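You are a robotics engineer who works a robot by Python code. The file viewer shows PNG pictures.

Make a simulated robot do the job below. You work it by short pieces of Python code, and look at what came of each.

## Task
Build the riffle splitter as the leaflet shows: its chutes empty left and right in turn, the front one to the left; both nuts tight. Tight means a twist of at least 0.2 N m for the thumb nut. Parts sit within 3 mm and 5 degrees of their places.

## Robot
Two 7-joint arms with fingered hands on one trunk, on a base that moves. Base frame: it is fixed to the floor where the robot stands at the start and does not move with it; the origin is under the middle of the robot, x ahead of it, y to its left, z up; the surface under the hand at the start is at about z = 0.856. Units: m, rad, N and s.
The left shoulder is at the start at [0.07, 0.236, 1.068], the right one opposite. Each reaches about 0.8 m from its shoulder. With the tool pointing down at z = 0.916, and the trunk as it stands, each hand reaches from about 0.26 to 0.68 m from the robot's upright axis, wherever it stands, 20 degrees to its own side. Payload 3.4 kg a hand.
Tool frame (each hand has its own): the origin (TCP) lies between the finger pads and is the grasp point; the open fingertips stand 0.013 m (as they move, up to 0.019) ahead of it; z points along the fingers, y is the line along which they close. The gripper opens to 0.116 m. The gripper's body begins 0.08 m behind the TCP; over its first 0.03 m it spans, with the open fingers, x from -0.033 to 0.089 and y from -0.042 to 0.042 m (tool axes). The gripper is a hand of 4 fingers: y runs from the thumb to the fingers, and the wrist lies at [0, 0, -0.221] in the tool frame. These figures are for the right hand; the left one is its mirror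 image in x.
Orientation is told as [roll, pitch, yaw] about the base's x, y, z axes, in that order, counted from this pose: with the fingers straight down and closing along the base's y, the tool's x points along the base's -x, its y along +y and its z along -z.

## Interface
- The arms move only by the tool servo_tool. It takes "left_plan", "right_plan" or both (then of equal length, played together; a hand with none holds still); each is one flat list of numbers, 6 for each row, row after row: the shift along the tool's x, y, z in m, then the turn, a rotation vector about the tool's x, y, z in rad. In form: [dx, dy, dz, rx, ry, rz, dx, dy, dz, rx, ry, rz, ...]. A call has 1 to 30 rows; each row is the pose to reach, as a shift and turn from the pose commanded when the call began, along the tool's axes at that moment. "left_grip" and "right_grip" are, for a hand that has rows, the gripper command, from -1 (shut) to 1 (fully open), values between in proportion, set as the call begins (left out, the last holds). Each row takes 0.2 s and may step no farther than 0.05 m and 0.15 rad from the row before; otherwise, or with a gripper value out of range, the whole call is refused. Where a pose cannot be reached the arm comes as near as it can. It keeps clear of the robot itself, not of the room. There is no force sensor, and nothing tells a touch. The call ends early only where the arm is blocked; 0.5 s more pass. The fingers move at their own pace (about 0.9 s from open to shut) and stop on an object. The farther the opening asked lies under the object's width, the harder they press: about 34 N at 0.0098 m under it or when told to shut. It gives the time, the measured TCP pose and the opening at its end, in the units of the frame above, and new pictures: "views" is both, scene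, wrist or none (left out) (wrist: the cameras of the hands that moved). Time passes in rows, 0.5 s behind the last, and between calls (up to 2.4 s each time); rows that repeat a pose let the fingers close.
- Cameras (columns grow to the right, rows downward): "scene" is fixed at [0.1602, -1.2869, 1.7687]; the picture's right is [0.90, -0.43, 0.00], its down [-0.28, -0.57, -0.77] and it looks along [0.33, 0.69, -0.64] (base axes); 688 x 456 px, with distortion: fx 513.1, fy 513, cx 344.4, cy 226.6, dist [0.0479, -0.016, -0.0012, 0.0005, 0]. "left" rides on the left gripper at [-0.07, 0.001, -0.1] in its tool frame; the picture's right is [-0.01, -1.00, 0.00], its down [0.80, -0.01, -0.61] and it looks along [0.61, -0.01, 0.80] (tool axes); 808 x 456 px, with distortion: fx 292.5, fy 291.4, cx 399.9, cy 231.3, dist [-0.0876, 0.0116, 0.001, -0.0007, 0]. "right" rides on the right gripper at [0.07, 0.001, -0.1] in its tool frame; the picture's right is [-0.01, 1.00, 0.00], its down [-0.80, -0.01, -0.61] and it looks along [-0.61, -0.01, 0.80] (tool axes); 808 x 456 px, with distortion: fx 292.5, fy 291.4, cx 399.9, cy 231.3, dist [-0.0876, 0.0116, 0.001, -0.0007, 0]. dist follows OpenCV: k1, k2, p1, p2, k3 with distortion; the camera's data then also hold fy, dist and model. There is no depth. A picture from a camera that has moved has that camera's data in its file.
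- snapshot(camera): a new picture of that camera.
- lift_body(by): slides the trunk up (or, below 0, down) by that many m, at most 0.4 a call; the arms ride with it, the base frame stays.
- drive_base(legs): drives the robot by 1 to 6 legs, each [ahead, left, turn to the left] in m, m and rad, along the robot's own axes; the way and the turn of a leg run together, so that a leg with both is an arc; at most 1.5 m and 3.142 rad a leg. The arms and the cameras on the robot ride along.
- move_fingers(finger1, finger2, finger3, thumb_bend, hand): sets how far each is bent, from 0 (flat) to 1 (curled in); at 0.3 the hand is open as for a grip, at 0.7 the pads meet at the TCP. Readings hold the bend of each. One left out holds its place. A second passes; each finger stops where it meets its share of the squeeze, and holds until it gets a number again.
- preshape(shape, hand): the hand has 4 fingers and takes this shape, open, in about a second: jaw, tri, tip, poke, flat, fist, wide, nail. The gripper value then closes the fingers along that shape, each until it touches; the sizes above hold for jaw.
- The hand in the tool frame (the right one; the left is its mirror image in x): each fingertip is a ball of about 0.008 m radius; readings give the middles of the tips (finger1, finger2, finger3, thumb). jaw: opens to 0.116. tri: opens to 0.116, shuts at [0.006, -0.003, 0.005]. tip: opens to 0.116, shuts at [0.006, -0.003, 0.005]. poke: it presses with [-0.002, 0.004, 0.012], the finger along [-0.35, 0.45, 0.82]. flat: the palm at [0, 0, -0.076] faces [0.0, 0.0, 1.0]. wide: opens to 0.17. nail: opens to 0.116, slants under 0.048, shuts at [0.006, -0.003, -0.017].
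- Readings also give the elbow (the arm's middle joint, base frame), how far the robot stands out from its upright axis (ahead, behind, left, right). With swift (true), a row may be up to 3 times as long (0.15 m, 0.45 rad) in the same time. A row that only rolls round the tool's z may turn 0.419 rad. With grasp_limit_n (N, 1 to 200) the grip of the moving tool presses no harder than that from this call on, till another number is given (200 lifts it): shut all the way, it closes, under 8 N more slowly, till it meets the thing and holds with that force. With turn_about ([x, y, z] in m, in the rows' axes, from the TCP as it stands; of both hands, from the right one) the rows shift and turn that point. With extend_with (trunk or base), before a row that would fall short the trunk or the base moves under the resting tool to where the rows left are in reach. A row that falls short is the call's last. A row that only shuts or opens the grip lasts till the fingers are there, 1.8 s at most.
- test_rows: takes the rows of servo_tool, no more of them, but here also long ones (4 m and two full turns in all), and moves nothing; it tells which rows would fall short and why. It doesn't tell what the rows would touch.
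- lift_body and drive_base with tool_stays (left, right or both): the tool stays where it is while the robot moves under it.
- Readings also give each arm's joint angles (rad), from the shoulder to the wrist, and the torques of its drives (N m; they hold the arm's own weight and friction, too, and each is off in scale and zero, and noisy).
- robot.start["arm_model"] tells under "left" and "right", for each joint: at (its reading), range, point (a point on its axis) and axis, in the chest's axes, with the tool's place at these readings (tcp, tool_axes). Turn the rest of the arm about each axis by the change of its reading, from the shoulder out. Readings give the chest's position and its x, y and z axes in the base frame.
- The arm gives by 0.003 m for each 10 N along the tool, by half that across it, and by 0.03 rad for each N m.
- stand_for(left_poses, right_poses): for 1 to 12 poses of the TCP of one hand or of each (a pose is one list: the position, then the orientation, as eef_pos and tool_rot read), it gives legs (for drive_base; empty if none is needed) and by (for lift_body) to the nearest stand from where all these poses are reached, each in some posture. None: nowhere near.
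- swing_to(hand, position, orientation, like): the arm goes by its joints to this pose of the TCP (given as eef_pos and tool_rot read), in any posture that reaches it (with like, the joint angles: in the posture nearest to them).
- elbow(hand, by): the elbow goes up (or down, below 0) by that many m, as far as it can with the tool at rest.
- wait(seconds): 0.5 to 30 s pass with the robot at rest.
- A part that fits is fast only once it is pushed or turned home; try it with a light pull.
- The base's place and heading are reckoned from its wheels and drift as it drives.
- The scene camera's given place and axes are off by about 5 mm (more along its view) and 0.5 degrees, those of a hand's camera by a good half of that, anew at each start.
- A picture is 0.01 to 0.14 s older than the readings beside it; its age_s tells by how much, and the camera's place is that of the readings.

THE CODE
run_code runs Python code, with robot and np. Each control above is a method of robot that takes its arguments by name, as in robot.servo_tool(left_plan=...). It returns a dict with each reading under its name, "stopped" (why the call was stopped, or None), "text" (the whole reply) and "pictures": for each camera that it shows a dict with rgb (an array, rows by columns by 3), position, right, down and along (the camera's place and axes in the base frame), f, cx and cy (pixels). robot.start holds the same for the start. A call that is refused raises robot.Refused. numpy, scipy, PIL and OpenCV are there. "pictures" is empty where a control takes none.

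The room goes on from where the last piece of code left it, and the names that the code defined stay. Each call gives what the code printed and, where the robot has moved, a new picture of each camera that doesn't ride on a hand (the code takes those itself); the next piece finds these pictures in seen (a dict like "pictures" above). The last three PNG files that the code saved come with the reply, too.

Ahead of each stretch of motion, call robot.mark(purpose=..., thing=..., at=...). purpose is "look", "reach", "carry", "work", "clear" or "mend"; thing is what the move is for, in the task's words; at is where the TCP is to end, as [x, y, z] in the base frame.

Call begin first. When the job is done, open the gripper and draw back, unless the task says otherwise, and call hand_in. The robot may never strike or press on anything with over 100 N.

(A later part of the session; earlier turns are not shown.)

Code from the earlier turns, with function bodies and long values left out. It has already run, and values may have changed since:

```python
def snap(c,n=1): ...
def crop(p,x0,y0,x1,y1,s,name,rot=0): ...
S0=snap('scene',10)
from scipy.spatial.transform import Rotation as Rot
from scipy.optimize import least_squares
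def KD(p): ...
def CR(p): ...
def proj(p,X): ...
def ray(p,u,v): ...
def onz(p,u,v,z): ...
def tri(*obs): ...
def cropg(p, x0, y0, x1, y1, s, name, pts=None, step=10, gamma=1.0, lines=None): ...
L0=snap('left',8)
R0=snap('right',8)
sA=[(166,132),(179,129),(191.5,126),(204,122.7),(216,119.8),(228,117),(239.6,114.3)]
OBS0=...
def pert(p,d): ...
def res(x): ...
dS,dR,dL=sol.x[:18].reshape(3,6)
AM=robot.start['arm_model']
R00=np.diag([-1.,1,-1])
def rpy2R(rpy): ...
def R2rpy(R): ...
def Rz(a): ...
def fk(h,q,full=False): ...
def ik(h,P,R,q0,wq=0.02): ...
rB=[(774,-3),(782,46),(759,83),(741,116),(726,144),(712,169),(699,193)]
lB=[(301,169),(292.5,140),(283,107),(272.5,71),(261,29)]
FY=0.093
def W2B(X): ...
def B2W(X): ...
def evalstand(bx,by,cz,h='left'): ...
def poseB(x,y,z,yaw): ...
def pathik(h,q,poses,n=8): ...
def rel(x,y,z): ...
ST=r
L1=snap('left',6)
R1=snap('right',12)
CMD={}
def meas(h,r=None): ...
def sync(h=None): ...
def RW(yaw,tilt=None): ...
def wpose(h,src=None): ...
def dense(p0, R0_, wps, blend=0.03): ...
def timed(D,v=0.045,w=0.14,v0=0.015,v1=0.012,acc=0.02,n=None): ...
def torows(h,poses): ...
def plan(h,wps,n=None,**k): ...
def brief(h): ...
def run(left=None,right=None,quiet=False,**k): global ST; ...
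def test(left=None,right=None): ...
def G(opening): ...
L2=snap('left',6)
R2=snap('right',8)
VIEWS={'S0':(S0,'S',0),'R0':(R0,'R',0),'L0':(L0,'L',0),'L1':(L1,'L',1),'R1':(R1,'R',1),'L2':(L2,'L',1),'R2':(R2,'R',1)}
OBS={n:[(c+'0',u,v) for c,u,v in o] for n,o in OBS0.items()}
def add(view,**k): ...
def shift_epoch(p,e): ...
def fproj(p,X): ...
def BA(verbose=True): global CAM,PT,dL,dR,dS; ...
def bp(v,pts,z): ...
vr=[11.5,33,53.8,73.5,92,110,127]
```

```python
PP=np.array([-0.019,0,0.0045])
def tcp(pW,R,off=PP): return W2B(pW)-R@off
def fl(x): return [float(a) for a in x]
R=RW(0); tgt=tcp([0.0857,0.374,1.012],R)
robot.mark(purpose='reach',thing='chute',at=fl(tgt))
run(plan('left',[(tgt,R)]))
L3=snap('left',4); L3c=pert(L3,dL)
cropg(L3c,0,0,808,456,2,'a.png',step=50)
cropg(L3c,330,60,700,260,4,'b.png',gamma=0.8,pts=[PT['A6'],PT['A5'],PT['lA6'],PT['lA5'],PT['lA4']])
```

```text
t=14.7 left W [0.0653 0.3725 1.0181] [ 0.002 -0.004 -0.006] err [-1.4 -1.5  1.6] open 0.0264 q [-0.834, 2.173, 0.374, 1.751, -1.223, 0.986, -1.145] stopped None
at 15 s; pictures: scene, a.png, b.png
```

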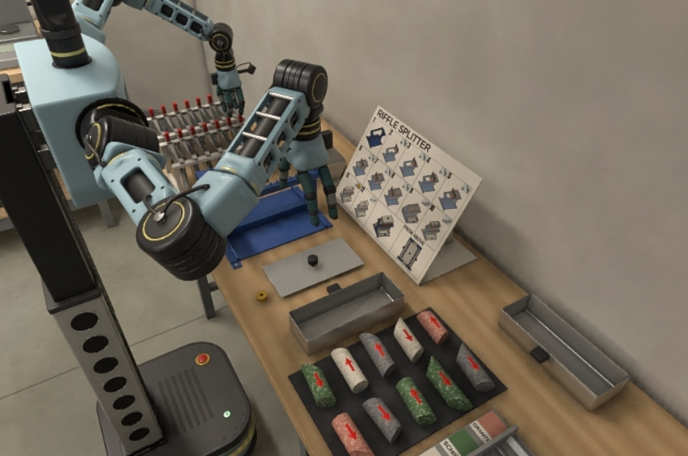

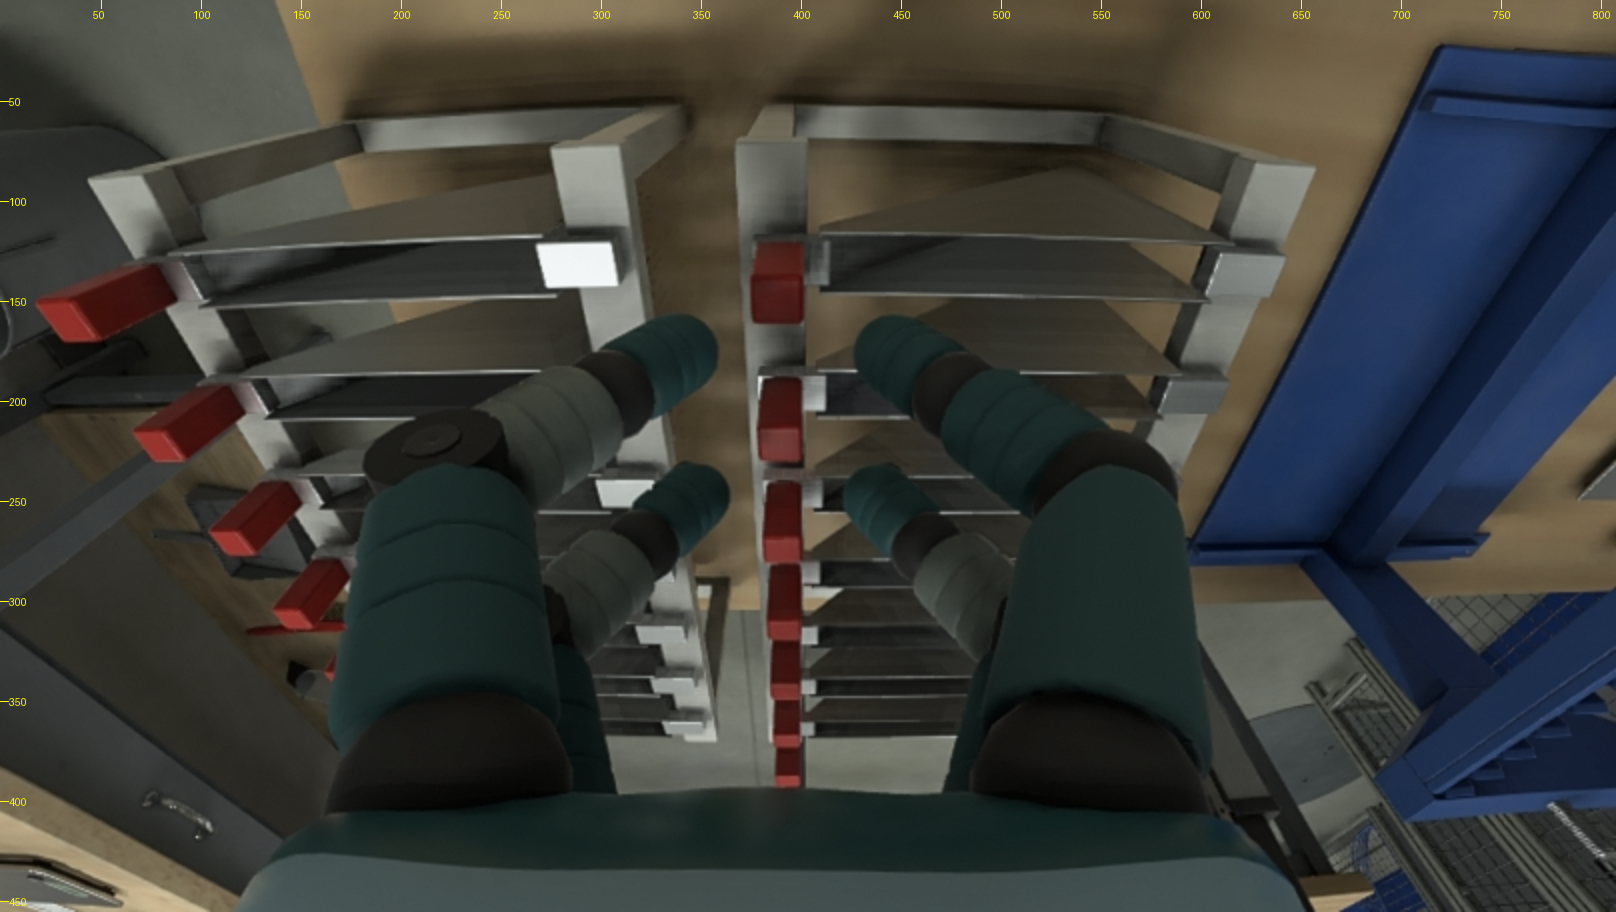

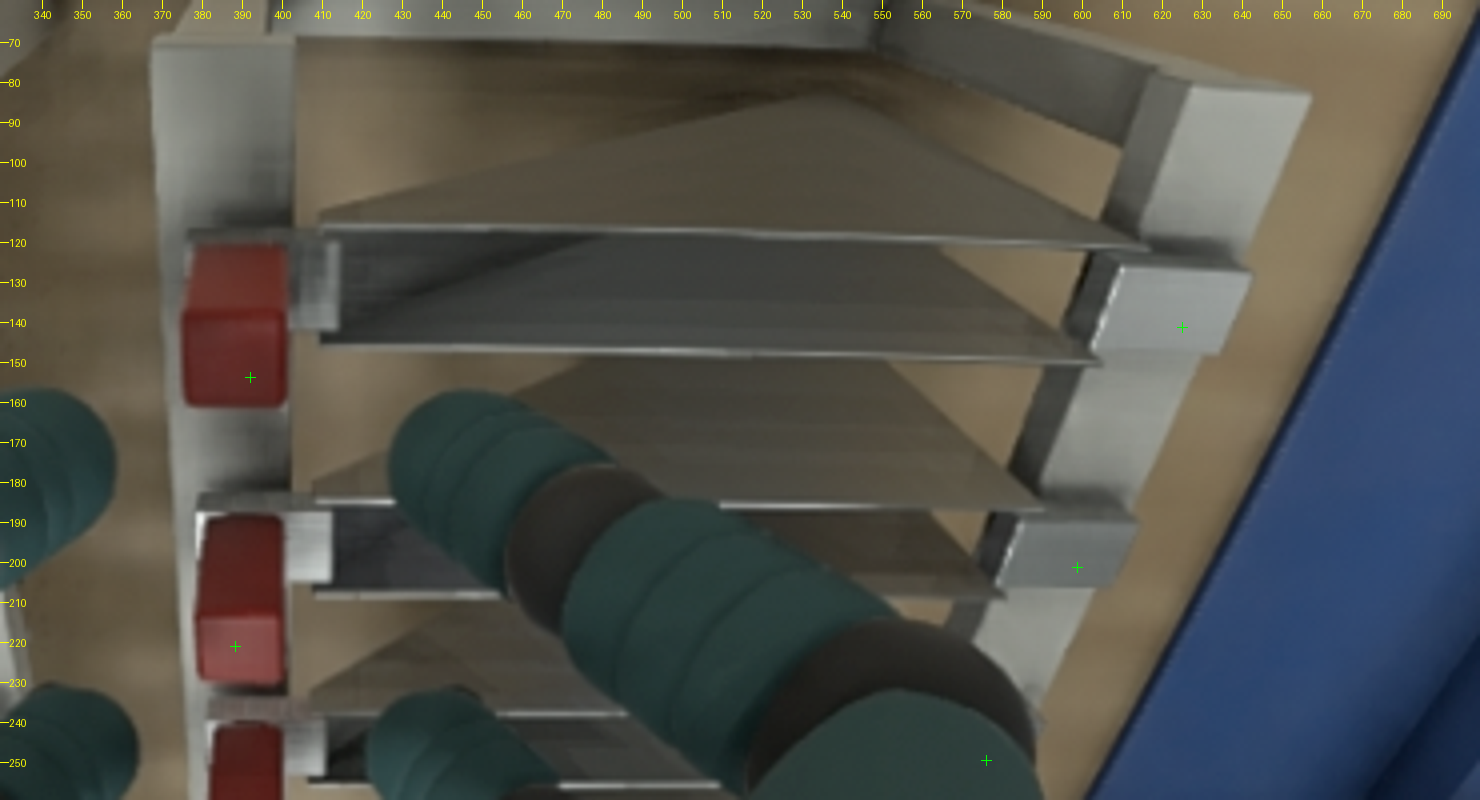

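```python
VIEWS['L3']=(L3,'L',1)
add('L3',A6=(388,149),A5=(389.2,222),lA6=(622,137),lA5=(596.5,197.5),lB6=(288,131.5),B6=(32.5,159),B5=(77.5,222.5),B4=(115,270.5),B3=(145.5,307.5),A4=(390.3,273.7),A3=(391.3,313),A2=(392,343.5),A1=(392.3,368),A0=(393,389.5),lB3=(329.5,316.7))
OBS['A5']=[o for o in OBS['A5']]
def toolcam(p,st,h):
    # nominal camera in tool frame
    P_,R_=meas(h,st); q=dict(p); q['position']=R_.T@(p['position']-P_)
    for k in('right','down','along'): q[k]=R_.T@p[k]
    return q
TL=toolcam(L3,ST,'left'); print(TL['position'],TL['right'],TL['down'],TL['along'])
tipsT=np.array([[-.019,.0212,.005],[-.019,-.0212,.005],[.019,.0212,.005],[.019,-.0212,.005]])
tipsUV=np.array([(338,177),(446.6,177.3),(347.3,248.5),(438.3,248.5)])
print(fproj(pert(TL,dL),tipsT))
BA(False)
print(fproj(pert(TL,dL),tipsT))
for n in PT:
    if n[0] in 'ABl' and n[:3]!='lid': 
        e=[(c,np.abs(fproj(CAM[c],PT[n])[0]-[u,v]).max()) for c,u,v in OBS[n]]
        print(n,B2W(PT[n]),[(c,round(float(a),1)) for c,a in e if a>0.9])
for v in VIEWS:
    if v[0]=='L': print(v,(Rz(-FY)@(CAM[v]['position']-pert(VIEWS[v][0],dL)['position'])*1000).round(1))
```

```text
[-0.0702  0.0008 -0.0988] [-0.0106 -1.     -0.0018] [ 0.7943 -0.0074 -0.6074] [ 0.6074 -0.0078  0.7944]
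[[342.0994 174.387 ]
 [448.1856 175.5002]
 [350.481  246.6428]
 [439.3441 247.4151]]
[[-0.0017 -0.0052  0.0026  0.0039  0.0081  0.0058]
 [-0.0001  0.0041 -0.0046  0.003  -0.0019  0.0001]
 [ 0.0027  0.0005 -0.0027  0.0003 -0.0023  0.0007]] epoch [-0.0009 -0.0011  0.0003] 2.778208589384104
[[339.7543 173.8023]
 [445.7586 174.7981]
 [348.5054 246.1639]
 [437.3424 246.845 ]]
A0 [-0.1463  0.3737  0.9961] []
A1 [-0.1077  0.3739  0.9957] [('L3', 1.3)]
A2 [-0.0692  0.374   0.9953] [('L3', 1.1)]
A3 [-0.0301  0.3741  0.995 ] []
A4 [0.0088 0.374  0.995 ] []
A5 [0.0471 0.3742 0.995 ] []
B0 [-0.1485  0.5542  0.9946] []
B1 [-0.1086  0.5526  0.9986] [('R0', 1.1)]
B2 [-0.0696  0.5531  0.997 ] []
B3 [-0.0307  0.5544  0.9945] [('R0', 1.0)]
B4 [0.0084 0.5538 0.9953] []
lA0 [-0.1465  0.2462  0.9701] []
lA1 [-0.1074  0.2464  0.9702] []
lA2 [-0.0685  0.2465  0.9699] []
lA3 [-0.0297  0.2466  0.9695] []
lA4 [0.009  0.2466 0.9699] []
lB0 [-0.1467  0.4261  0.9698] []
lB1 [-0.1078  0.426   0.9706] []
lB2 [-0.069   0.4262  0.9704] []
lB3 [-0.0305  0.4202  0.978 ] [('L1', 1.9), ('L0', 5.4), ('R0', 1.8), ('R1', 2.0), ('L3', 22.5)]
lB4 [0.0089 0.4262 0.9698] []
B5 [0.0467 0.5556 0.9946] [('R0', 1.1)]
B6 [0.0864 0.5547 0.9945] []
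lA5 [0.0485 0.2466 0.9694] []
lA6 [0.087  0.2465 0.9686] []
lB5 [0.0478 0.4273 0.9692] []
A6 [0.0869 0.3741 0.9947] []
lB6 [0.0867 0.4275 0.9687] []
L0 [-1.2 -0.9  0.2]
L1 [0.6 0.2 0.4]
L2 [ 0.   0.1 -0.5]
L3 [-0.5 -0.4  0.1]
at 15 s; pictures: none, as the robot has not moved
```

```python
OBS['lB3']=[o for o in OBS['lB3'] if o[0]!='L3']; add('L3',lB2=(329.5,316.7))
BA(False)
print(B2W(PT['A6']),B2W(PT['lA6']))
def onx(p,u,v,x):
    d=Rz(-FY)@ray(p,u,v); o=B2W(p['position']); return o+d*(x-o[0])/d[0]
c0=np.array([B2W(PT['A6'])[0],0.3098,0.9692])
print(np.array([onx(CAM['L3'],u,v,c0[0]+0.0085)-c0 for u,v in [(409,115),(409,112),(531,83),(541,83.5),(616,120.5)]]))
print(bp('L3',[(376.5,119.5),(414,119.5),(414,142),(609.5,125.7),(642.3,127.3),(634,148),(603,147),(409,115.5),(616,121),(409.5,145.5),(604.5,150)],.9692)-c0)
print(bp('L3',[(375,136.7),(401.3,136.7),(401.3,161.3),(375.5,161.3)],.9947)-c0)
tgt=tcp([0.0888,0.3757,0.9828],R)
robot.mark(purpose='reach',thing='chute',at=fl(tgt))
run(plan('left',[(tgt,R)],v=0.015))
L4=snap('left',4); L4c=pert(L4,dL)
cropg(L4c,310,60,720,260,3.5,'b.png',gamma=0.8,pts=[PT['A6'],PT['A5'],PT['lA6'],PT['lA5'],PT['lA4']])
```

```text
[[-0.0016 -0.0051  0.0024  0.0038  0.0082  0.0058]
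 [-0.      0.0042 -0.0047  0.003  -0.0019  0.0001]
 [ 0.0026  0.0005 -0.0028  0.0005 -0.0021  0.0007]] epoch [-0.0008 -0.001   0.0003] 0.747906035404875
[0.0868 0.3741 0.9948] [0.0869 0.2465 0.9688]
[[ 0.0085  0.0545  0.0015]
 [ 0.0085  0.0543 -0.0041]
 [ 0.0085 -0.0474 -0.102 ]
 [ 0.0085 -0.0559 -0.102 ]
 [ 0.0085 -0.0569 -0.0018]]
[[ 0.0057  0.0708 -0.    ]
 [ 0.0058  0.0518 -0.    ]
 [-0.006   0.0514 -0.    ]
 [ 0.006  -0.0529 -0.    ]
 [ 0.0062 -0.0726 -0.    ]
 [-0.0057 -0.0732 -0.    ]
 [-0.006  -0.054  -0.    ]
 [ 0.0078  0.0544 -0.    ]
 [ 0.0087 -0.0556 -0.    ]
 [-0.008   0.0538 -0.    ]
 [-0.0077 -0.0556 -0.    ]]
[[ 0.0056  0.0699  0.0255]
 [ 0.0057  0.0585  0.0255]
 [-0.0059  0.0584  0.0255]
 [-0.0059  0.0701  0.0255]]
t=15.7 left W [0.0686 0.3752 0.989 ] [ 0.002  0.    -0.003] err [-1.2 -0.5  1.7] open 0.0264 q [-0.939, 2.206, 0.387, 1.702, -1.222, 0.915, -1.152] stopped None
at 16 s; pictures: scene, b.png
```

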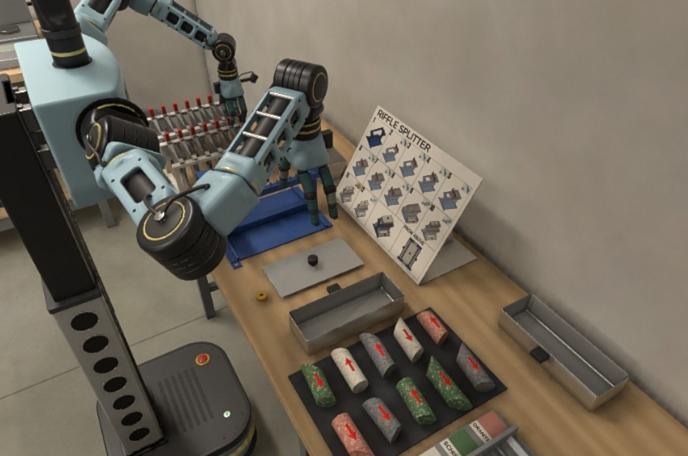

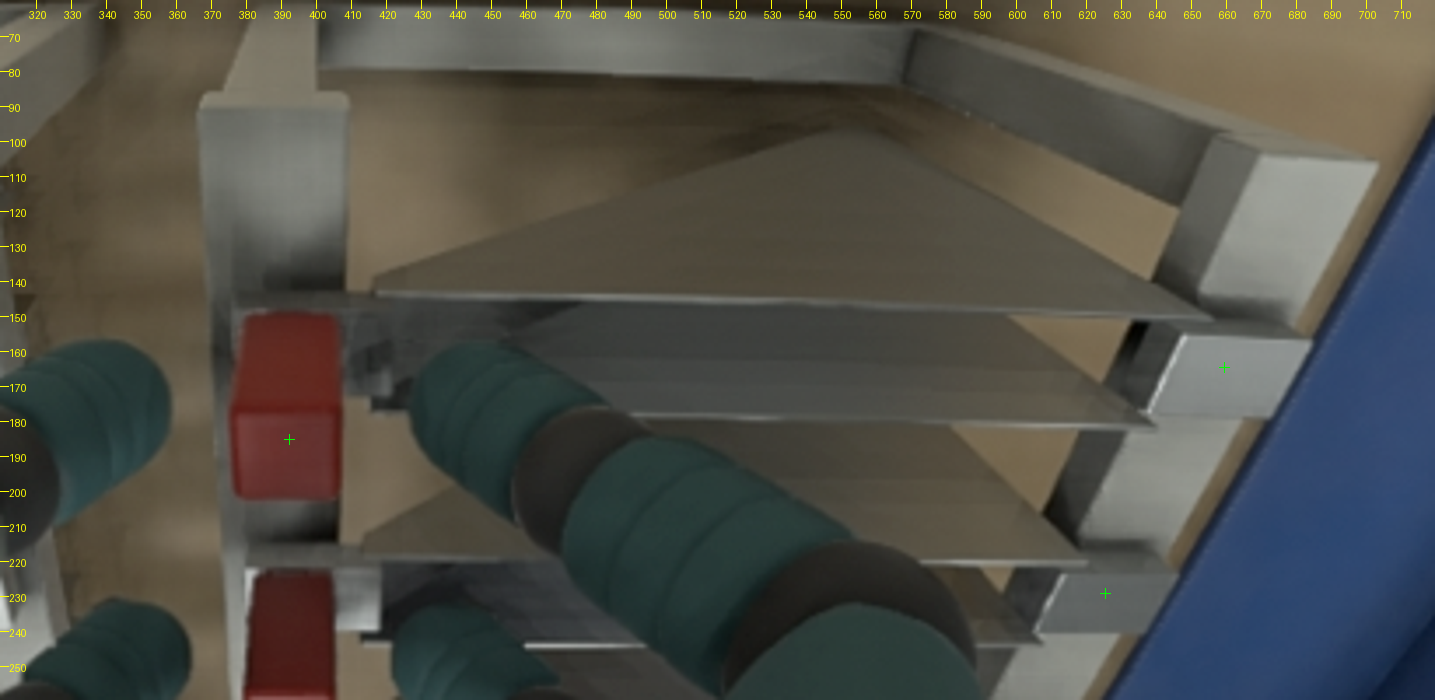

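```python
robot.mark(purpose='reach',thing='chute',at=fl(CMD['left'][0]))
ST=robot.move_fingers(finger1=0.72,thumb_bend=0.72,hand='left')
print(ST['left_bend'],ST['left_fingertips'],ST['left_opening'],ST['left_joint torques'])
L5=snap('left',3); L5c=pert(L5,dL)
cropg(L5c,310,60,720,260,3.5,'a.png',gamma=0.8)
tgt=tcp([0.0888,0.3757,1.005],R)
robot.mark(purpose='carry',thing='chute',at=fl(tcp([0.117,0.064,1.04],R)))
run(plan('left',[(tgt,R)],v=0.015))
print(ST['left_bend'],ST['left_fingertips'],ST['left_opening'],ST['left_joint torques'])
L6=snap('left',3); L6c=pert(L6,dL)
cropg(L6c,310,60,720,260,3.5,'b.png',gamma=0.8)
```

```text
[0.6, 0.61, 0.61, 0.79] [[-0.0185, 0.0201, 0.0073], [0.0192, 0.0218, 0.0045], [0.0192, -0.0206, 0.0039], [-0.0186, -0.0001, -0.0001]] 0.0069 [10.44, 4.68, 4.92, -2.24, 0.05, -0.1, 0.03]
t=18.0 left W [0.069  0.3766 1.01  ] [ 0.004 -0.002 -0.003] err [-0.8  0.9  0.5] open 0.0069 q [-0.867, 2.189, 0.379, 1.723, -1.213, 0.969, -1.157] stopped None
[0.6, 0.61, 0.61, 0.8] [[-0.0185, 0.0201, 0.0073], [0.0192, 0.0218, 0.0045], [0.0192, -0.0206, 0.0039], [-0.0194, 0.0012, -0.0011]] 0.0069 [10.98, 4.22, 5.05, -2.4, 0.11, -0.02, -0.01]
at 18 s; pictures: scene, a.png, b.png
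```

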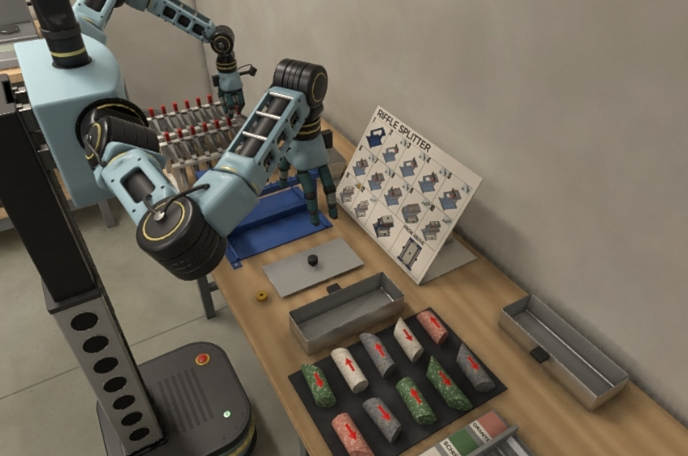

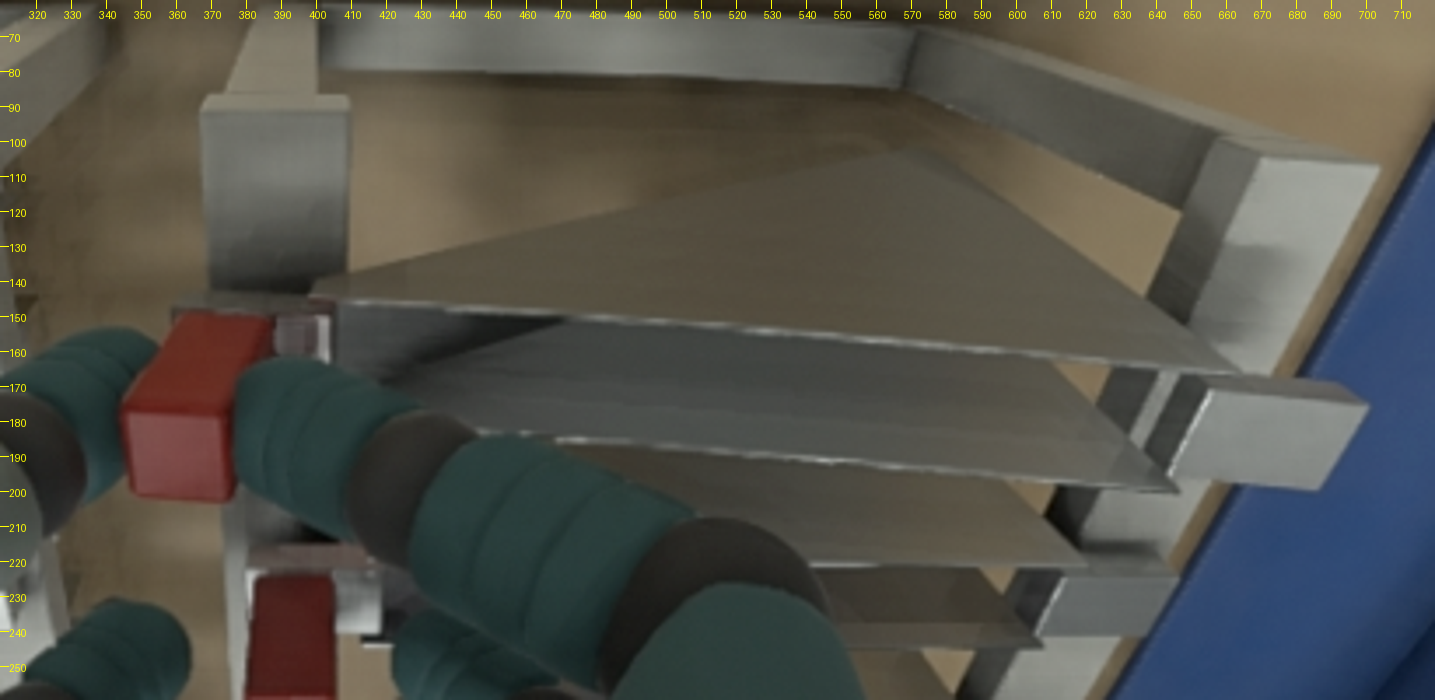

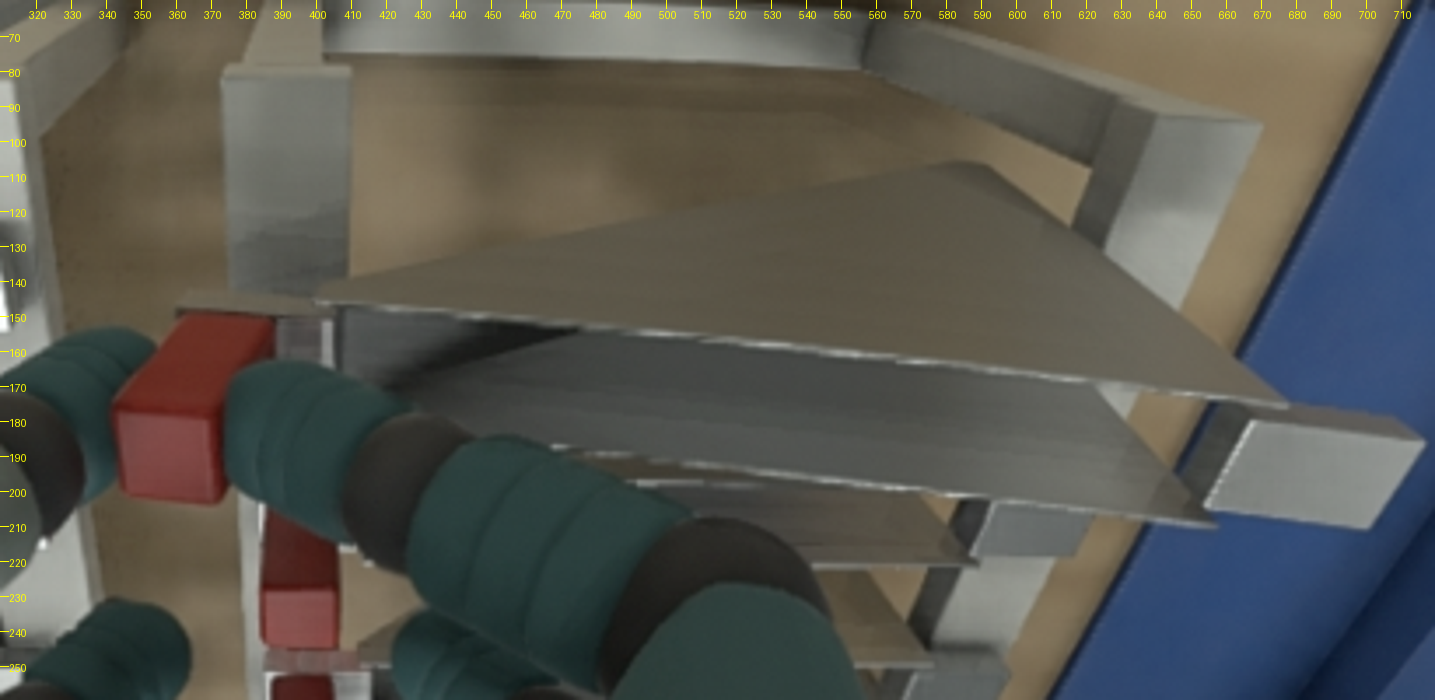

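```python
TL['position']=np.array([-0.0700,0.001,-0.0998])
TLc=pert(TL,dL)
MP=np.array([[.0058,.070,.0255],[.0058,.0584,.0255],[-.0058,.0584,.0255],[-.0058,.070,.0255],
 [.006,-.053,0],[.006,-.073,0],[-.006,-.073,0],[-.006,-.053,0],[.0082,.0545,0],[.0082,-.0555,0],[-.008,-.0555,0],[.0085,-.0474,-.102],[.0085,-.0555,-.102]])
def pnp(cam,M,uv,x0):
    f=lambda x:(fproj(cam,Rot.from_rotvec(x[3:]).apply(M@R00.T)+x[:3])-uv).ravel()
    s=least_squares(f,x0); return s.x,s.fun.reshape(-1,2)
uv=np.array([(342.5,177.3),(371.5,178),(370.5,203.5),(343,200.3),(667.3,179.7),(716.5,186),(700,210.5),(653.5,204.5),(400,145.5),(677.5,176),(657,209.7),(581,105.5),(591,106.5)])
x,e=pnp(TLc,MP,uv,np.array([-.019,-.064,.02,0,0,0])); print(x,np.degrees(x[3:]),e.round(1).T)
uv4=np.array([(375.3,176.3),(406.7,176.3),(406.5,202),(375.5,202),(647.3,155.3),(684.3,157),(672,178.7),(637.3,178),(416,143),(656,150.5),(640,181.3),(548,97),(559,97.5)])
x4,e=pnp(TLc,MP,uv4,np.array([-.019,-.064,.02,0,0,0])); print(x4,np.degrees(x4[3:]),e.round(1).T)
L7=snap('left',3); print(np.abs(L7['avg']-L6['avg'])[100:215,560:720].mean())
cropg(pert(L7,dL),0,0,808,456,2,'a.png',step=50)
```

```text
[-0.0186 -0.055   0.0039  0.2062 -0.0022 -0.0088] [11.8149 -0.1245 -0.5021] [[-1.7  0.3  2.9  1.3  0.2  0.9  0.1 -0.7 -2.4 -0.8 -0.6 -0.9  1.5]
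 [-2.8 -0.6  1.6  1.5 -0.4 -0.1  0.8  0.6  0.2 -0.9  0.2 -0.2  0.1]]
[-0.0185 -0.0637  0.0181  0.005   0.0067 -0.0109] [ 0.2877  0.384  -0.6229] [[-0.5  0.5  0.2  0.8  0.6  0.8  0.5 -0.7 -0.7 -1.1 -0.6  0.4 -0.1]
 [-1.1 -1.   0.8  0.8 -0.5 -0.4  0.6  0.   0.7  0.   0.6 -0.2 -0.2]]
5.6100060386473425
at 18 s; pictures: a.png
```

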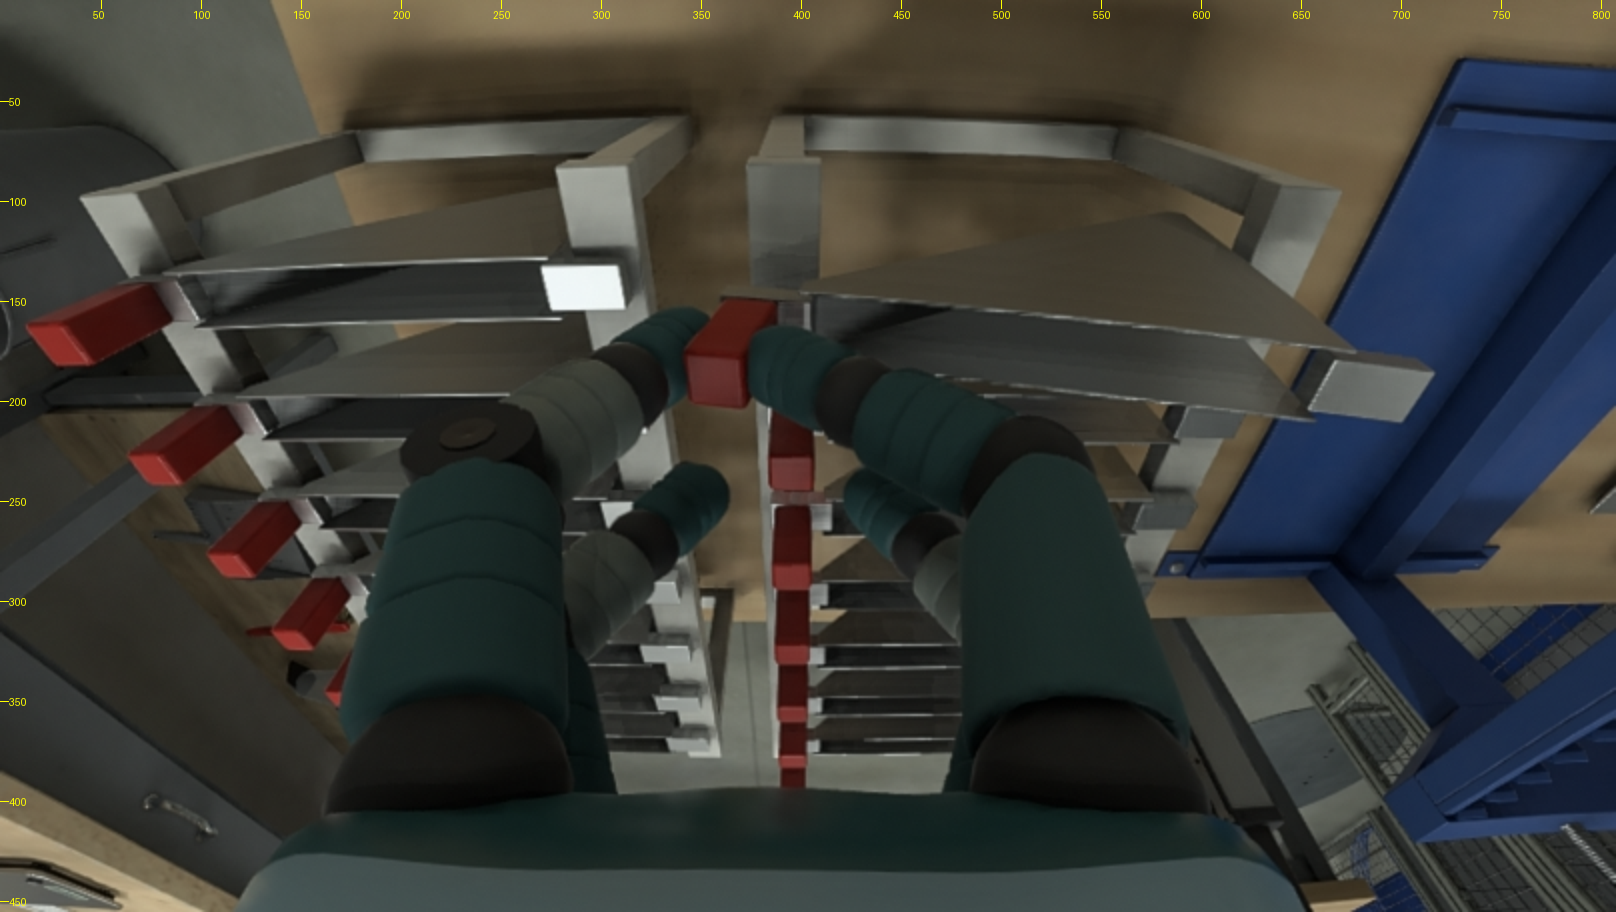

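```python
INH=(x[:3].copy(),Rot.from_rotvec(x[3:]).as_matrix()@R00)   # chute in tool
def chute2tool(pW,yaw=0.,inh=None,rv=None):
    t,Rc=INH if inh is None else inh
    Rw=Rz(FY+yaw)
    if rv is not None: Rw=Rz(FY)@Rot.from_rotvec(rv).as_matrix()@Rz(yaw)
    Rt=Rw@Rc.T
    return (W2B(pW)-Rt@t,Rt)
def chuteW(pose=None):
    P_,R_=meas('left') if pose is None else pose
    return B2W(P_+R_@INH[0]),np.degrees(Rot.from_matrix(Rz(-FY)@R_@INH[1]).as_euler('xyz'))
print(chuteW())
wps=[chute2tool([0.088,0.317,1.012])+(0.01,),chute2tool([0.088,0.317,1.17])+(0.05,),chute2tool([0.107,0.010,1.17])+(0.05,),chute2tool([0.108,0.004,1.05])]
pl=plan('left',wps); print(len(pl)); test(pl)
run(pl)
print(chuteW(),ST['left_fingertips'])
L8=snap('left',4); L8c=pert(L8,dL)
cropg(L8c,0,0,808,456,2,'a.png',step=50,gamma=0.8)
```

```text
(array([0.0875, 0.3216, 1.0059]), array([-11.5871,  -0.1887,   0.3392]))
15
left hand would fall short: row 10, 11, 12, 13, 14, 15 (row 10: joint 1, 2 at its end (1 is at the shoulder); short by 0.009 m and 0.0 rad; another posture of the arm reaches the last pose; with extend_with the robot looks for a place from which the rows are in reach)
left fingertips at the last pose, as now bent (base frame): [[0.537, -0.084, 1.062], [0.5, -0.088, 1.066], [0.503, -0.129, 1.058], [0.539, -0.106, 1.067]]
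t=20.6 left W [0.0798 0.1604 1.1876] [ 0.21  -0.    -0.011] err [-10.  103.2 122.4] open 0.0069 q [-1.161, 2.557, 1.356, 1.676, -1.339, 1.735, -0.539] stopped None
(array([0.0979, 0.1072, 1.1723]), array([ 0.2164, -0.1771, -0.1451])) [[-0.0185, 0.0201, 0.0073], [0.0192, 0.0218, 0.0045], [0.0192, -0.0206, 0.0039], [-0.0194, 0.0012, -0.0011]]
at 21 s; pictures: scene, a.png
```

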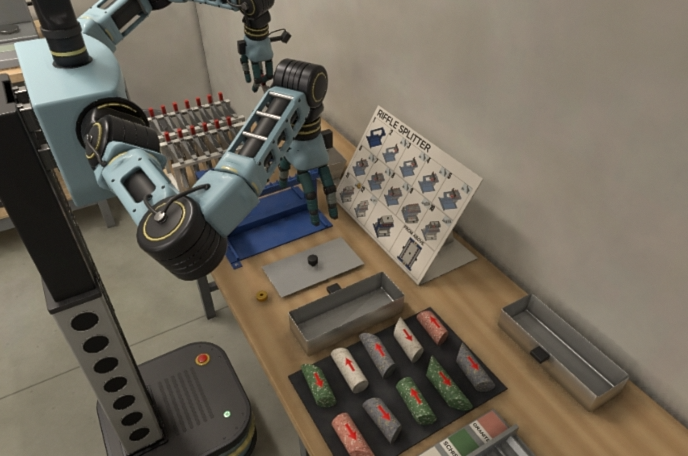

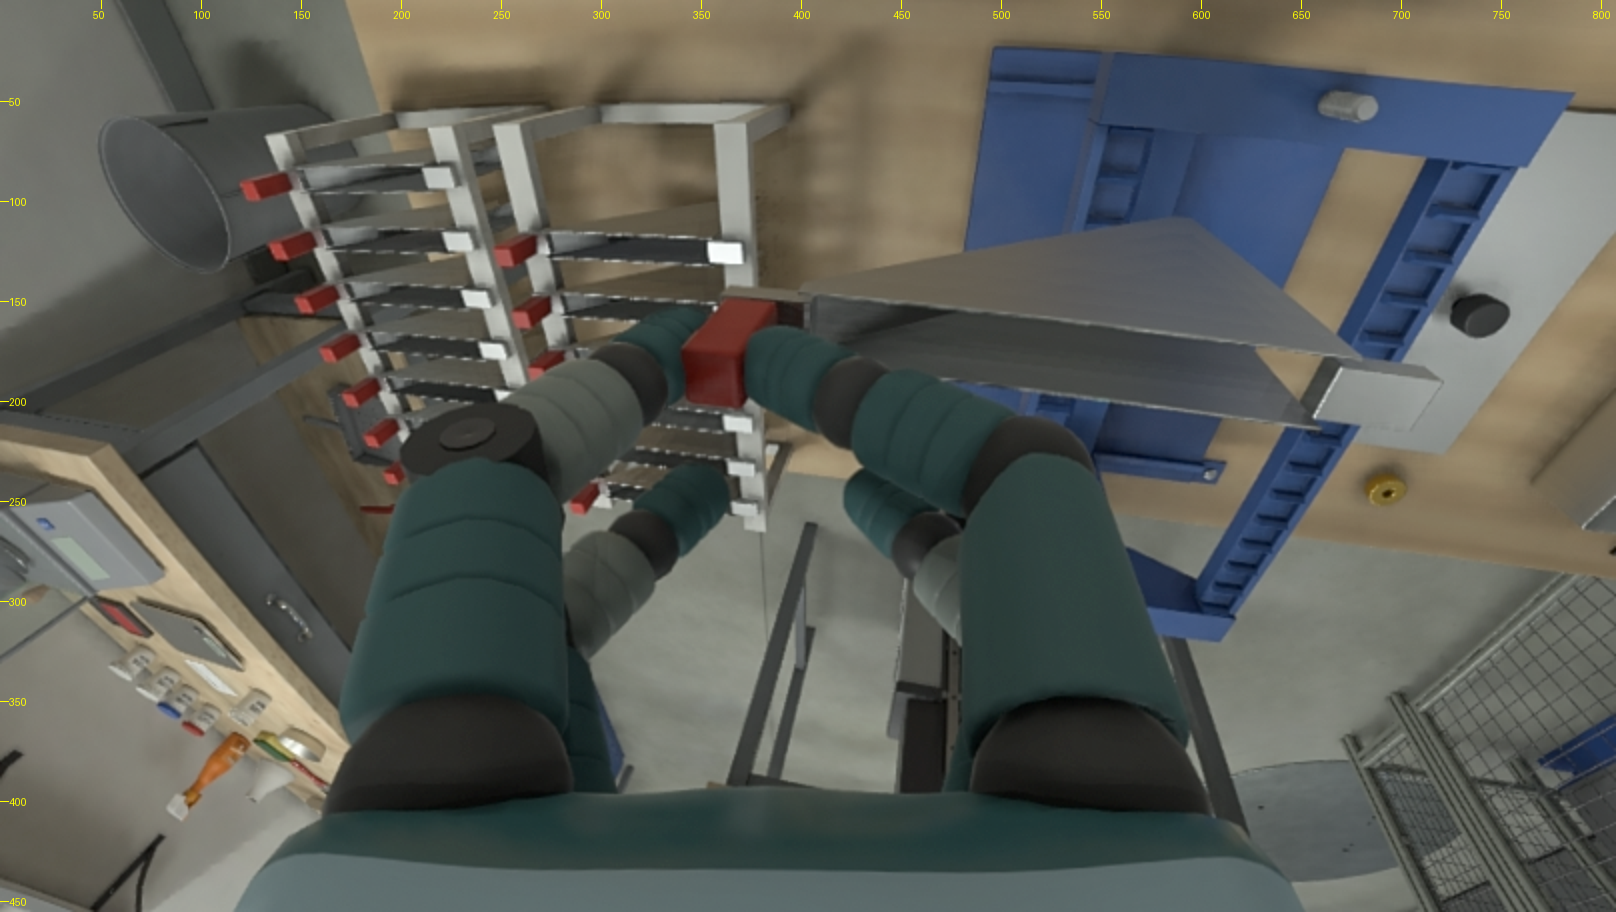

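```python
sync('left')
def chest(st=None):
    st=ST if st is None else st
    return np.array(st['chest position']),np.array(st['chest axes']).T
def tochest(pose):
    c,A=chest(); return A.T@(pose[0]-c),A.T@pose[1]
def simrows(h,q,poses,pr=True,sub=2):
    q=np.array(q,float); out=[]
    for pose in poses:
        P_,R_=tochest(pose)
        for k in range(sub): q,e1,e2=ik(h,P_,R_,q,0.1)
        out.append((q,e1,e2))
    if pr: print(q.round(2),'maxerr',round(max(o[1] for o in out),4),round(max(o[2] for o in out),3),'elbow',fk(h,q,True)[2][3].round(2))
    return q
qa=[-0.033,2.227,0.44,2.262,-0.831,1.419,-0.777]
a=(W2B([-0.062,0.2459,1.2343]),RW(0)); b=(W2B([0.086,0.376,1.06]),RW(np.pi/2)); c=(W2B([0.0667,0.374,1.0165]),RW(0))
q=simrows('left',qa,timed(dense(*a,[b]))); print('actual [-0.71, 2.34, 0.248, 1.674, -0.97, 0.983, 0.291]')
q=simrows('left',[-0.71, 2.34, 0.248, 1.674, -0.97, 0.983, 0.291],timed(dense(*b,[c]))); print('actual [-0.834, 2.173, 0.374, 1.751, -1.223, 0.986, -1.145]')
a=(W2B([-0.0489,-0.0582,1.2378]),RW(0)); b=(W2B([-0.05,-0.38,1.2]),RW(0))
q=simrows('right',[2.512, 0.487, -1.995, 2.019, -0.789, 1.353, 2.831],timed(dense(*a,[b]))); print('actual [2.536, 1.628, -2.115, 2.147, -1.374, 1.948, 2.142]')
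print(ST['left_elbow'],ST['right_elbow'],ST['chest position'])
print(ST['text'])
```

```text
[-0.71  2.43  0.17  1.66 -0.85  0.92  0.23] maxerr 0.0 0.0 elbow [0.23 0.41 0.14]
actual [-0.71, 2.34, 0.248, 1.674, -0.97, 0.983, 0.291]
[-0.86  2.18  0.39  1.73 -1.22  0.99 -1.15] maxerr 0.0 0.0 elbow [0.21 0.45 0.09]
actual [-0.834, 2.173, 0.374, 1.751, -1.223, 0.986, -1.145]
[ 2.7   1.62 -2.28  2.14 -1.38  1.94  2.15] maxerr 0.0 0.0 elbow [ 0.09 -0.51 -0.  ]
actual [2.536, 1.628, -2.115, 2.147, -1.374, 1.948, 2.142]
[0.3065, 0.1804, 1.4004] [0.1854, -0.7069, 1.3081] [0.0485, -0.208, 1.308]
time: 20.6
left_eef_pos: [0.502, -0.0058, 1.1876]
left_tool_rot: [0.21, 0.0, 0.082]
left_opening: 0.0069
left_shape: fingers
left_bend: [0.6, 0.61, 0.61, 0.81]
left_fingertips: [[-0.0185, 0.0201, 0.0073], [0.0192, 0.0218, 0.0045], [0.0192, -0.0206, 0.0039], [-0.0194, 0.0012, -0.0011]]
left_joint angles: [-1.161, 2.557, 1.356, 1.676, -1.339, 1.735, -0.539]
left_joint torques: [12.32, 0.27, 6.23, -1.86, -0.19, 0.11, -0.01]
left_elbow: [0.3065, 0.1804, 1.4004]
left hand out of reach, approached as far as the arm can: row 10 (row 10: joint 1, 2 at its end (1 is at the shoulder); short by 0.008 m and 0.0 rad)
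right_eef_pos: [0.4206, -0.557, 1.2014]
right_tool_rot: [0.001, -0.001, 0.093]
right_opening: 0.1157
right_shape: jaw
right_bend: [0.3, 0.3, 0.3, 0.3]
right_fingertips: [[0.0192, 0.065, 0.0058], [-0.018, 0.0665, 0.0049], [-0.0185, -0.0657, 0.0055], [0.0195, -0.0656, 0.0054]]
right_joint angles: [2.536, 1.632, -2.114, 2.15, -1.375, 1.948, 2.143]
right_joint torques: [4.0, -7.28, 5.15, -0.9, 0.05, 0.01, -0.08]
right_elbow: [0.1854, -0.7069, 1.3081]
left joints allow a turn about the tool's z of: [2.443, -3.491]
trunk travel left (down, up): [-0.815, 0.125]
robot x, y, heading: [0.0419, -0.2113, 0.098]
stands out: [0.568, 0.263, 0.432, 0.575]
chest position: [0.0485, -0.208, 1.308]
chest axes: [[0.9954, 0.0958, -0.002], [-0.0958, 0.9954, 0.0004], [0.0021, -0.0002, 1.0]]
at 21 s; pictures: none, as the robot has not moved
```

```python
def simelbow(h,q,pose,z):
    P_,R_=tochest(pose); q=np.array(q,float); rg=np.array(AM[h]['range'])
    for zz in np.linspace(fk(h,q,True)[2][3][2],z,25):
        q0=q.copy()
        def f(q):
            p,r,pts=fk(h,q,True)
            return np.r_[(p-P_)*10,Rot.from_matrix(r@R_.T).as_rotvec()*2,(pts[3][2]-zz)*10,0.01*(q-q0)]
        q=least_squares(f,np.clip(q0,rg[:,0]+1e-3,rg[:,1]-1e-3),bounds=(rg[:,0],rg[:,1])).x
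    print('elbow',q.round(2),fk(h,q,True)[2][3].round(3)); return q
P1=chute2tool([-0.135,0.345,1.17])
q=simrows('left',ST['left_joint angles'],timed(dense(*CMD['left'],[P1])))
q=simelbow('left',q,P1,-0.003)
wps=[chute2tool([0.107,0.010,1.17])+(0.05,),chute2tool([0.108,0.004,1.05])]
q=simrows('left',q,timed(dense(*P1,wps)))
cur=wps[-1][:2]
def pp(x,y,z,yaw,b=0.05): return (tcp([x,y,z],RW(yaw)),RW(yaw),b)
xs=-0.1463+0.0388*np.arange(7)
for k in range(12,-1,-1):
    sx=-0.117+0.018*k
    if k%2==0: rx,ry,yw=xs[k//2],0.554,np.pi-1e-3
    else: rx,ry,yw=xs[5-k//2],0.374,0
    sy=0.064 if k%2 else -0.064
    w1=[pp(*B2W(cur[0]+cur[1]@PP)[:2],1.09,0),pp(rx,ry,1.09,yw),pp(rx,ry,.985,yw)]
    print(k,end=' '); q=simrows('left',q,timed(dense(*cur,w1)),sub=1); cur=w1[-1][:2]
    w2=[pp(rx,ry,1.185,yw),pp(sx,sy,1.185,0),pp(sx,sy,1.04,0)]
    print('  ',end=' '); q=simrows('left',q,timed(dense(*cur,w2)),sub=1); cur=w2[-1][:2]
```

```text
[-1.12  1.16  1.58  2.48 -1.47  1.98 -1.09] maxerr 0.0203 0.108 elbow [-0.01  0.5  -0.04]
elbow [-1.15  1.23  1.61  2.51 -1.45  2.01 -0.99] [ 0.01   0.503 -0.024]
[-1.12  2.54  1.05  1.93 -1.41  1.12 -0.38] maxerr 0.0581 0.292 elbow [0.29 0.37 0.09]
12 [-1.12  2.33  0.12  1.01 -0.54  0.95  1.18] maxerr 0.0498 0.25 elbow [0.25 0.43 0.06]
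   [-1.12  2.54  1.03  2.03 -1.4   0.76 -0.26] maxerr 0.1076 0.417 elbow [0.29 0.37 0.09]
11 [-1.12  0.93  0.82  2.48 -2.01  1.57 -1.2 ] maxerr 0.1005 0.412 elbow [-0.06  0.47 -0.08]
   [-1.12  2.54  0.97  1.96 -1.35  0.97 -0.38] maxerr 0.0361 0.167 elbow [0.29 0.37 0.09]
10 [-1.12  1.99  0.54  1.18 -1.13  1.09  1.4 ] maxerr 0.0305 0.15 elbow [0.19 0.48 0.03]
   [-1.12  2.54  1.04  2.1  -1.42  0.78 -0.19] maxerr 0.0995 0.394 elbow [0.29 0.37 0.09]
9 [-1.12  1.12  0.81  2.42 -1.96  1.49 -1.08] maxerr 0.0925 0.387 elbow [-0.01  0.49 -0.06]
   [-1.12  2.54  0.99  2.04 -1.38  1.   -0.28] maxerr 0.0283 0.134 elbow [0.29 0.37 0.09]
8 [-1.1   1.76  0.69  1.37 -1.39  1.19  1.49] maxerr 0.023 0.114 elbow [0.14 0.5  0.01]
   [-1.12  2.54  1.05  2.17 -1.44  0.8  -0.12] maxerr 0.0932 0.374 elbow [0.29 0.37 0.09]
7 [-1.12  1.33  0.8   2.3  -1.87  1.4  -1.02] maxerr 0.086 0.366 elbow [ 0.04  0.51 -0.04]
   [-1.12  2.54  1.    2.14 -1.41  1.03 -0.18] maxerr 0.0224 0.107 elbow [0.29 0.37 0.09]
6 [-0.98  1.55  0.69  1.54 -1.57  1.28  1.52] maxerr 0.0172 0.086 elbow [ 0.09  0.51 -0.01]
   [-1.12  2.54  1.07  2.24 -1.46  0.81 -0.04] maxerr 0.0887 0.36 elbow [0.29 0.37 0.09]
5 [-1.12  1.52  0.8   2.17 -1.78  1.31 -0.99] maxerr 0.0817 0.351 elbow [ 0.08  0.51 -0.01]
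   [-1.12  2.54  1.02  2.24 -1.45  1.04 -0.07] maxerr 0.0184 0.088 elbow [0.29 0.37 0.09]
4 [-0.94  1.34  0.77  1.67 -1.72  1.4   1.51] maxerr 0.0132 0.067 elbow [ 0.05  0.51 -0.04]
   [-1.12  2.54  1.08  2.31 -1.48  0.82  0.04] maxerr 0.0859 0.351 elbow [0.29 0.37 0.09]
3 [-1.12  1.7   0.78  2.03 -1.68  1.23 -1.  ] maxerr 0.0789 0.342 elbow [0.13 0.5  0.01]
   [-1.12  2.54  1.04  2.34 -1.49  1.05  0.04] maxerr 0.0163 0.079 elbow [0.29 0.37 0.09]
2 [-0.93  1.15  0.85  1.79 -1.84  1.5   1.47] maxerr 0.0111 0.057 elbow [ 0.01  0.49 -0.07]
   [-1.12  2.54  1.1   2.39 -1.5   0.82  0.12] maxerr 0.0849 0.348 elbow [0.29 0.37 0.09]
1 [-1.12  1.87  0.75  1.87 -1.56  1.16 -1.03] maxerr 0.0778 0.338 elbow [0.17 0.49 0.03]
   [-1.12  2.54  1.05  2.44 -1.52  1.06  0.16] maxerr 0.0162 0.078 elbow [0.29 0.37 0.09]
0 [-0.93  0.97  0.93  1.89 -1.93  1.59  1.4 ] maxerr 0.0184 0.101 elbow [-0.03  0.47 -0.09]
   [-1.12  2.54  1.11  2.46 -1.52  0.82  0.2 ] maxerr 0.0857 0.35 elbow [0.29 0.37 0.09]
at 21 s; pictures: none, as the robot has not moved
```

```python
def ikfix(h,pose,q0,j,val):
    P_,R_=tochest(pose); rg=np.array(AM[h]['range'])
    def f(q):
        p,r=fk(h,q); return np.r_[(p-P_)*10,Rot.from_matrix(r@R_.T).as_rotvec()*2,(q[j]-val),0.002*(q-q0)]
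    s=least_squares(f,np.clip(q0,rg[:,0]+.02,rg[:,1]-.02),bounds=(rg[:,0]+.01,rg[:,1]-.01)); return s.x,np.abs(s.fun[:7]).max()
qs=np.array(ST['left_joint angles']); c,A=chest()
for (x_,y_) in [(0.107,0.01),(0.05,0.15),(0.0,0.2),(0.05,0.25),(0,0.3),(-0.08,0.3)]:
  for j1 in (0.6,1.0,1.4,1.8):
    pose=chute2tool([x_,y_,1.17])
    q,e=ikfix('left',pose,np.array([j1,0.8,-1.0,1.7,-1.8,1.7,-0.7]),0,j1)
    if e>0.01: continue
    tr=[fk('left',qs+(q-qs)*s) for s in np.linspace(0,1,21)]
    Ps=np.array([B2W(A@t[0]+c) for t in tr]); d=Ps[-1]-Ps[0]
    tt=np.clip((Ps-Ps[0])@d/(d@d),0,1); dev=np.linalg.norm(Ps-Ps[0]-np.outer(tt,d),axis=1).max()
    ang=max(np.linalg.norm(Rot.from_matrix(t[1]@tr[0][1].T).as_rotvec()) for t in tr)
    print(x_,y_,q.round(2),'dev',round(dev,3),'z',Ps[:,2].min().round(3),Ps[:,2].max().round(3),'ang',round(ang,2),'mid',Ps[10].round(2),'len',np.linalg.norm(np.diff(Ps,axis=0),axis=1).sum().round(2))
```

```text
0.107 0.01 [ 1.8   0.27 -1.58  1.42 -1.45  1.85 -0.44] dev 0.357 z 1.091 1.255 ang 1.15 mid [0.01 0.47 1.12] len 0.94
0.05 0.15 [ 1.8   0.82 -1.54  1.93 -1.44  1.89 -0.47] dev 0.285 z 1.144 1.263 ang 0.87 mid [-0.02  0.47  1.19] len 0.71
0.0 0.2 [ 1.8   1.08 -1.5   2.17 -1.42  1.92 -0.48] dev 0.221 z 1.164 1.268 ang 0.76 mid [-0.04  0.46  1.22] len 0.63
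0.05 0.25 [ 1.8   1.11 -1.54  1.97 -1.52  1.91 -0.74] dev 0.214 z 1.157 1.277 ang 0.75 mid [-0.03  0.5   1.22] len 0.67
0 0.3 [ 1.8   1.37 -1.5   2.15 -1.52  1.94 -0.83] dev 0.166 z 1.174 1.288 ang 0.68 mid [-0.05  0.5   1.25] len 0.62
-0.08 0.3 [ 0.6   1.75 -0.25  2.44 -1.35  1.83 -0.8 ] dev 0.109 z 1.185 1.252 ang 0.35 mid [-0.01  0.38  1.25] len 0.39
-0.08 0.3 [ 1.    1.64 -0.62  2.44 -1.4   1.93 -0.77] dev 0.131 z 1.185 1.268 ang 0.46 mid [-0.03  0.42  1.26] len 0.46
-0.08 0.3 [ 1.4   1.62 -1.01  2.44 -1.41  1.96 -0.77] dev 0.147 z 1.185 1.282 ang 0.55 mid [-0.05  0.45  1.27] len 0.52
-0.08 0.3 [ 1.8   1.61 -1.41  2.44 -1.42  1.98 -0.77] dev 0.162 z 1.185 1.295 ang 0.63 mid [-0.07  0.47  1.27] len 0.58
at 21 s; pictures: none, as the robot has not moved
```

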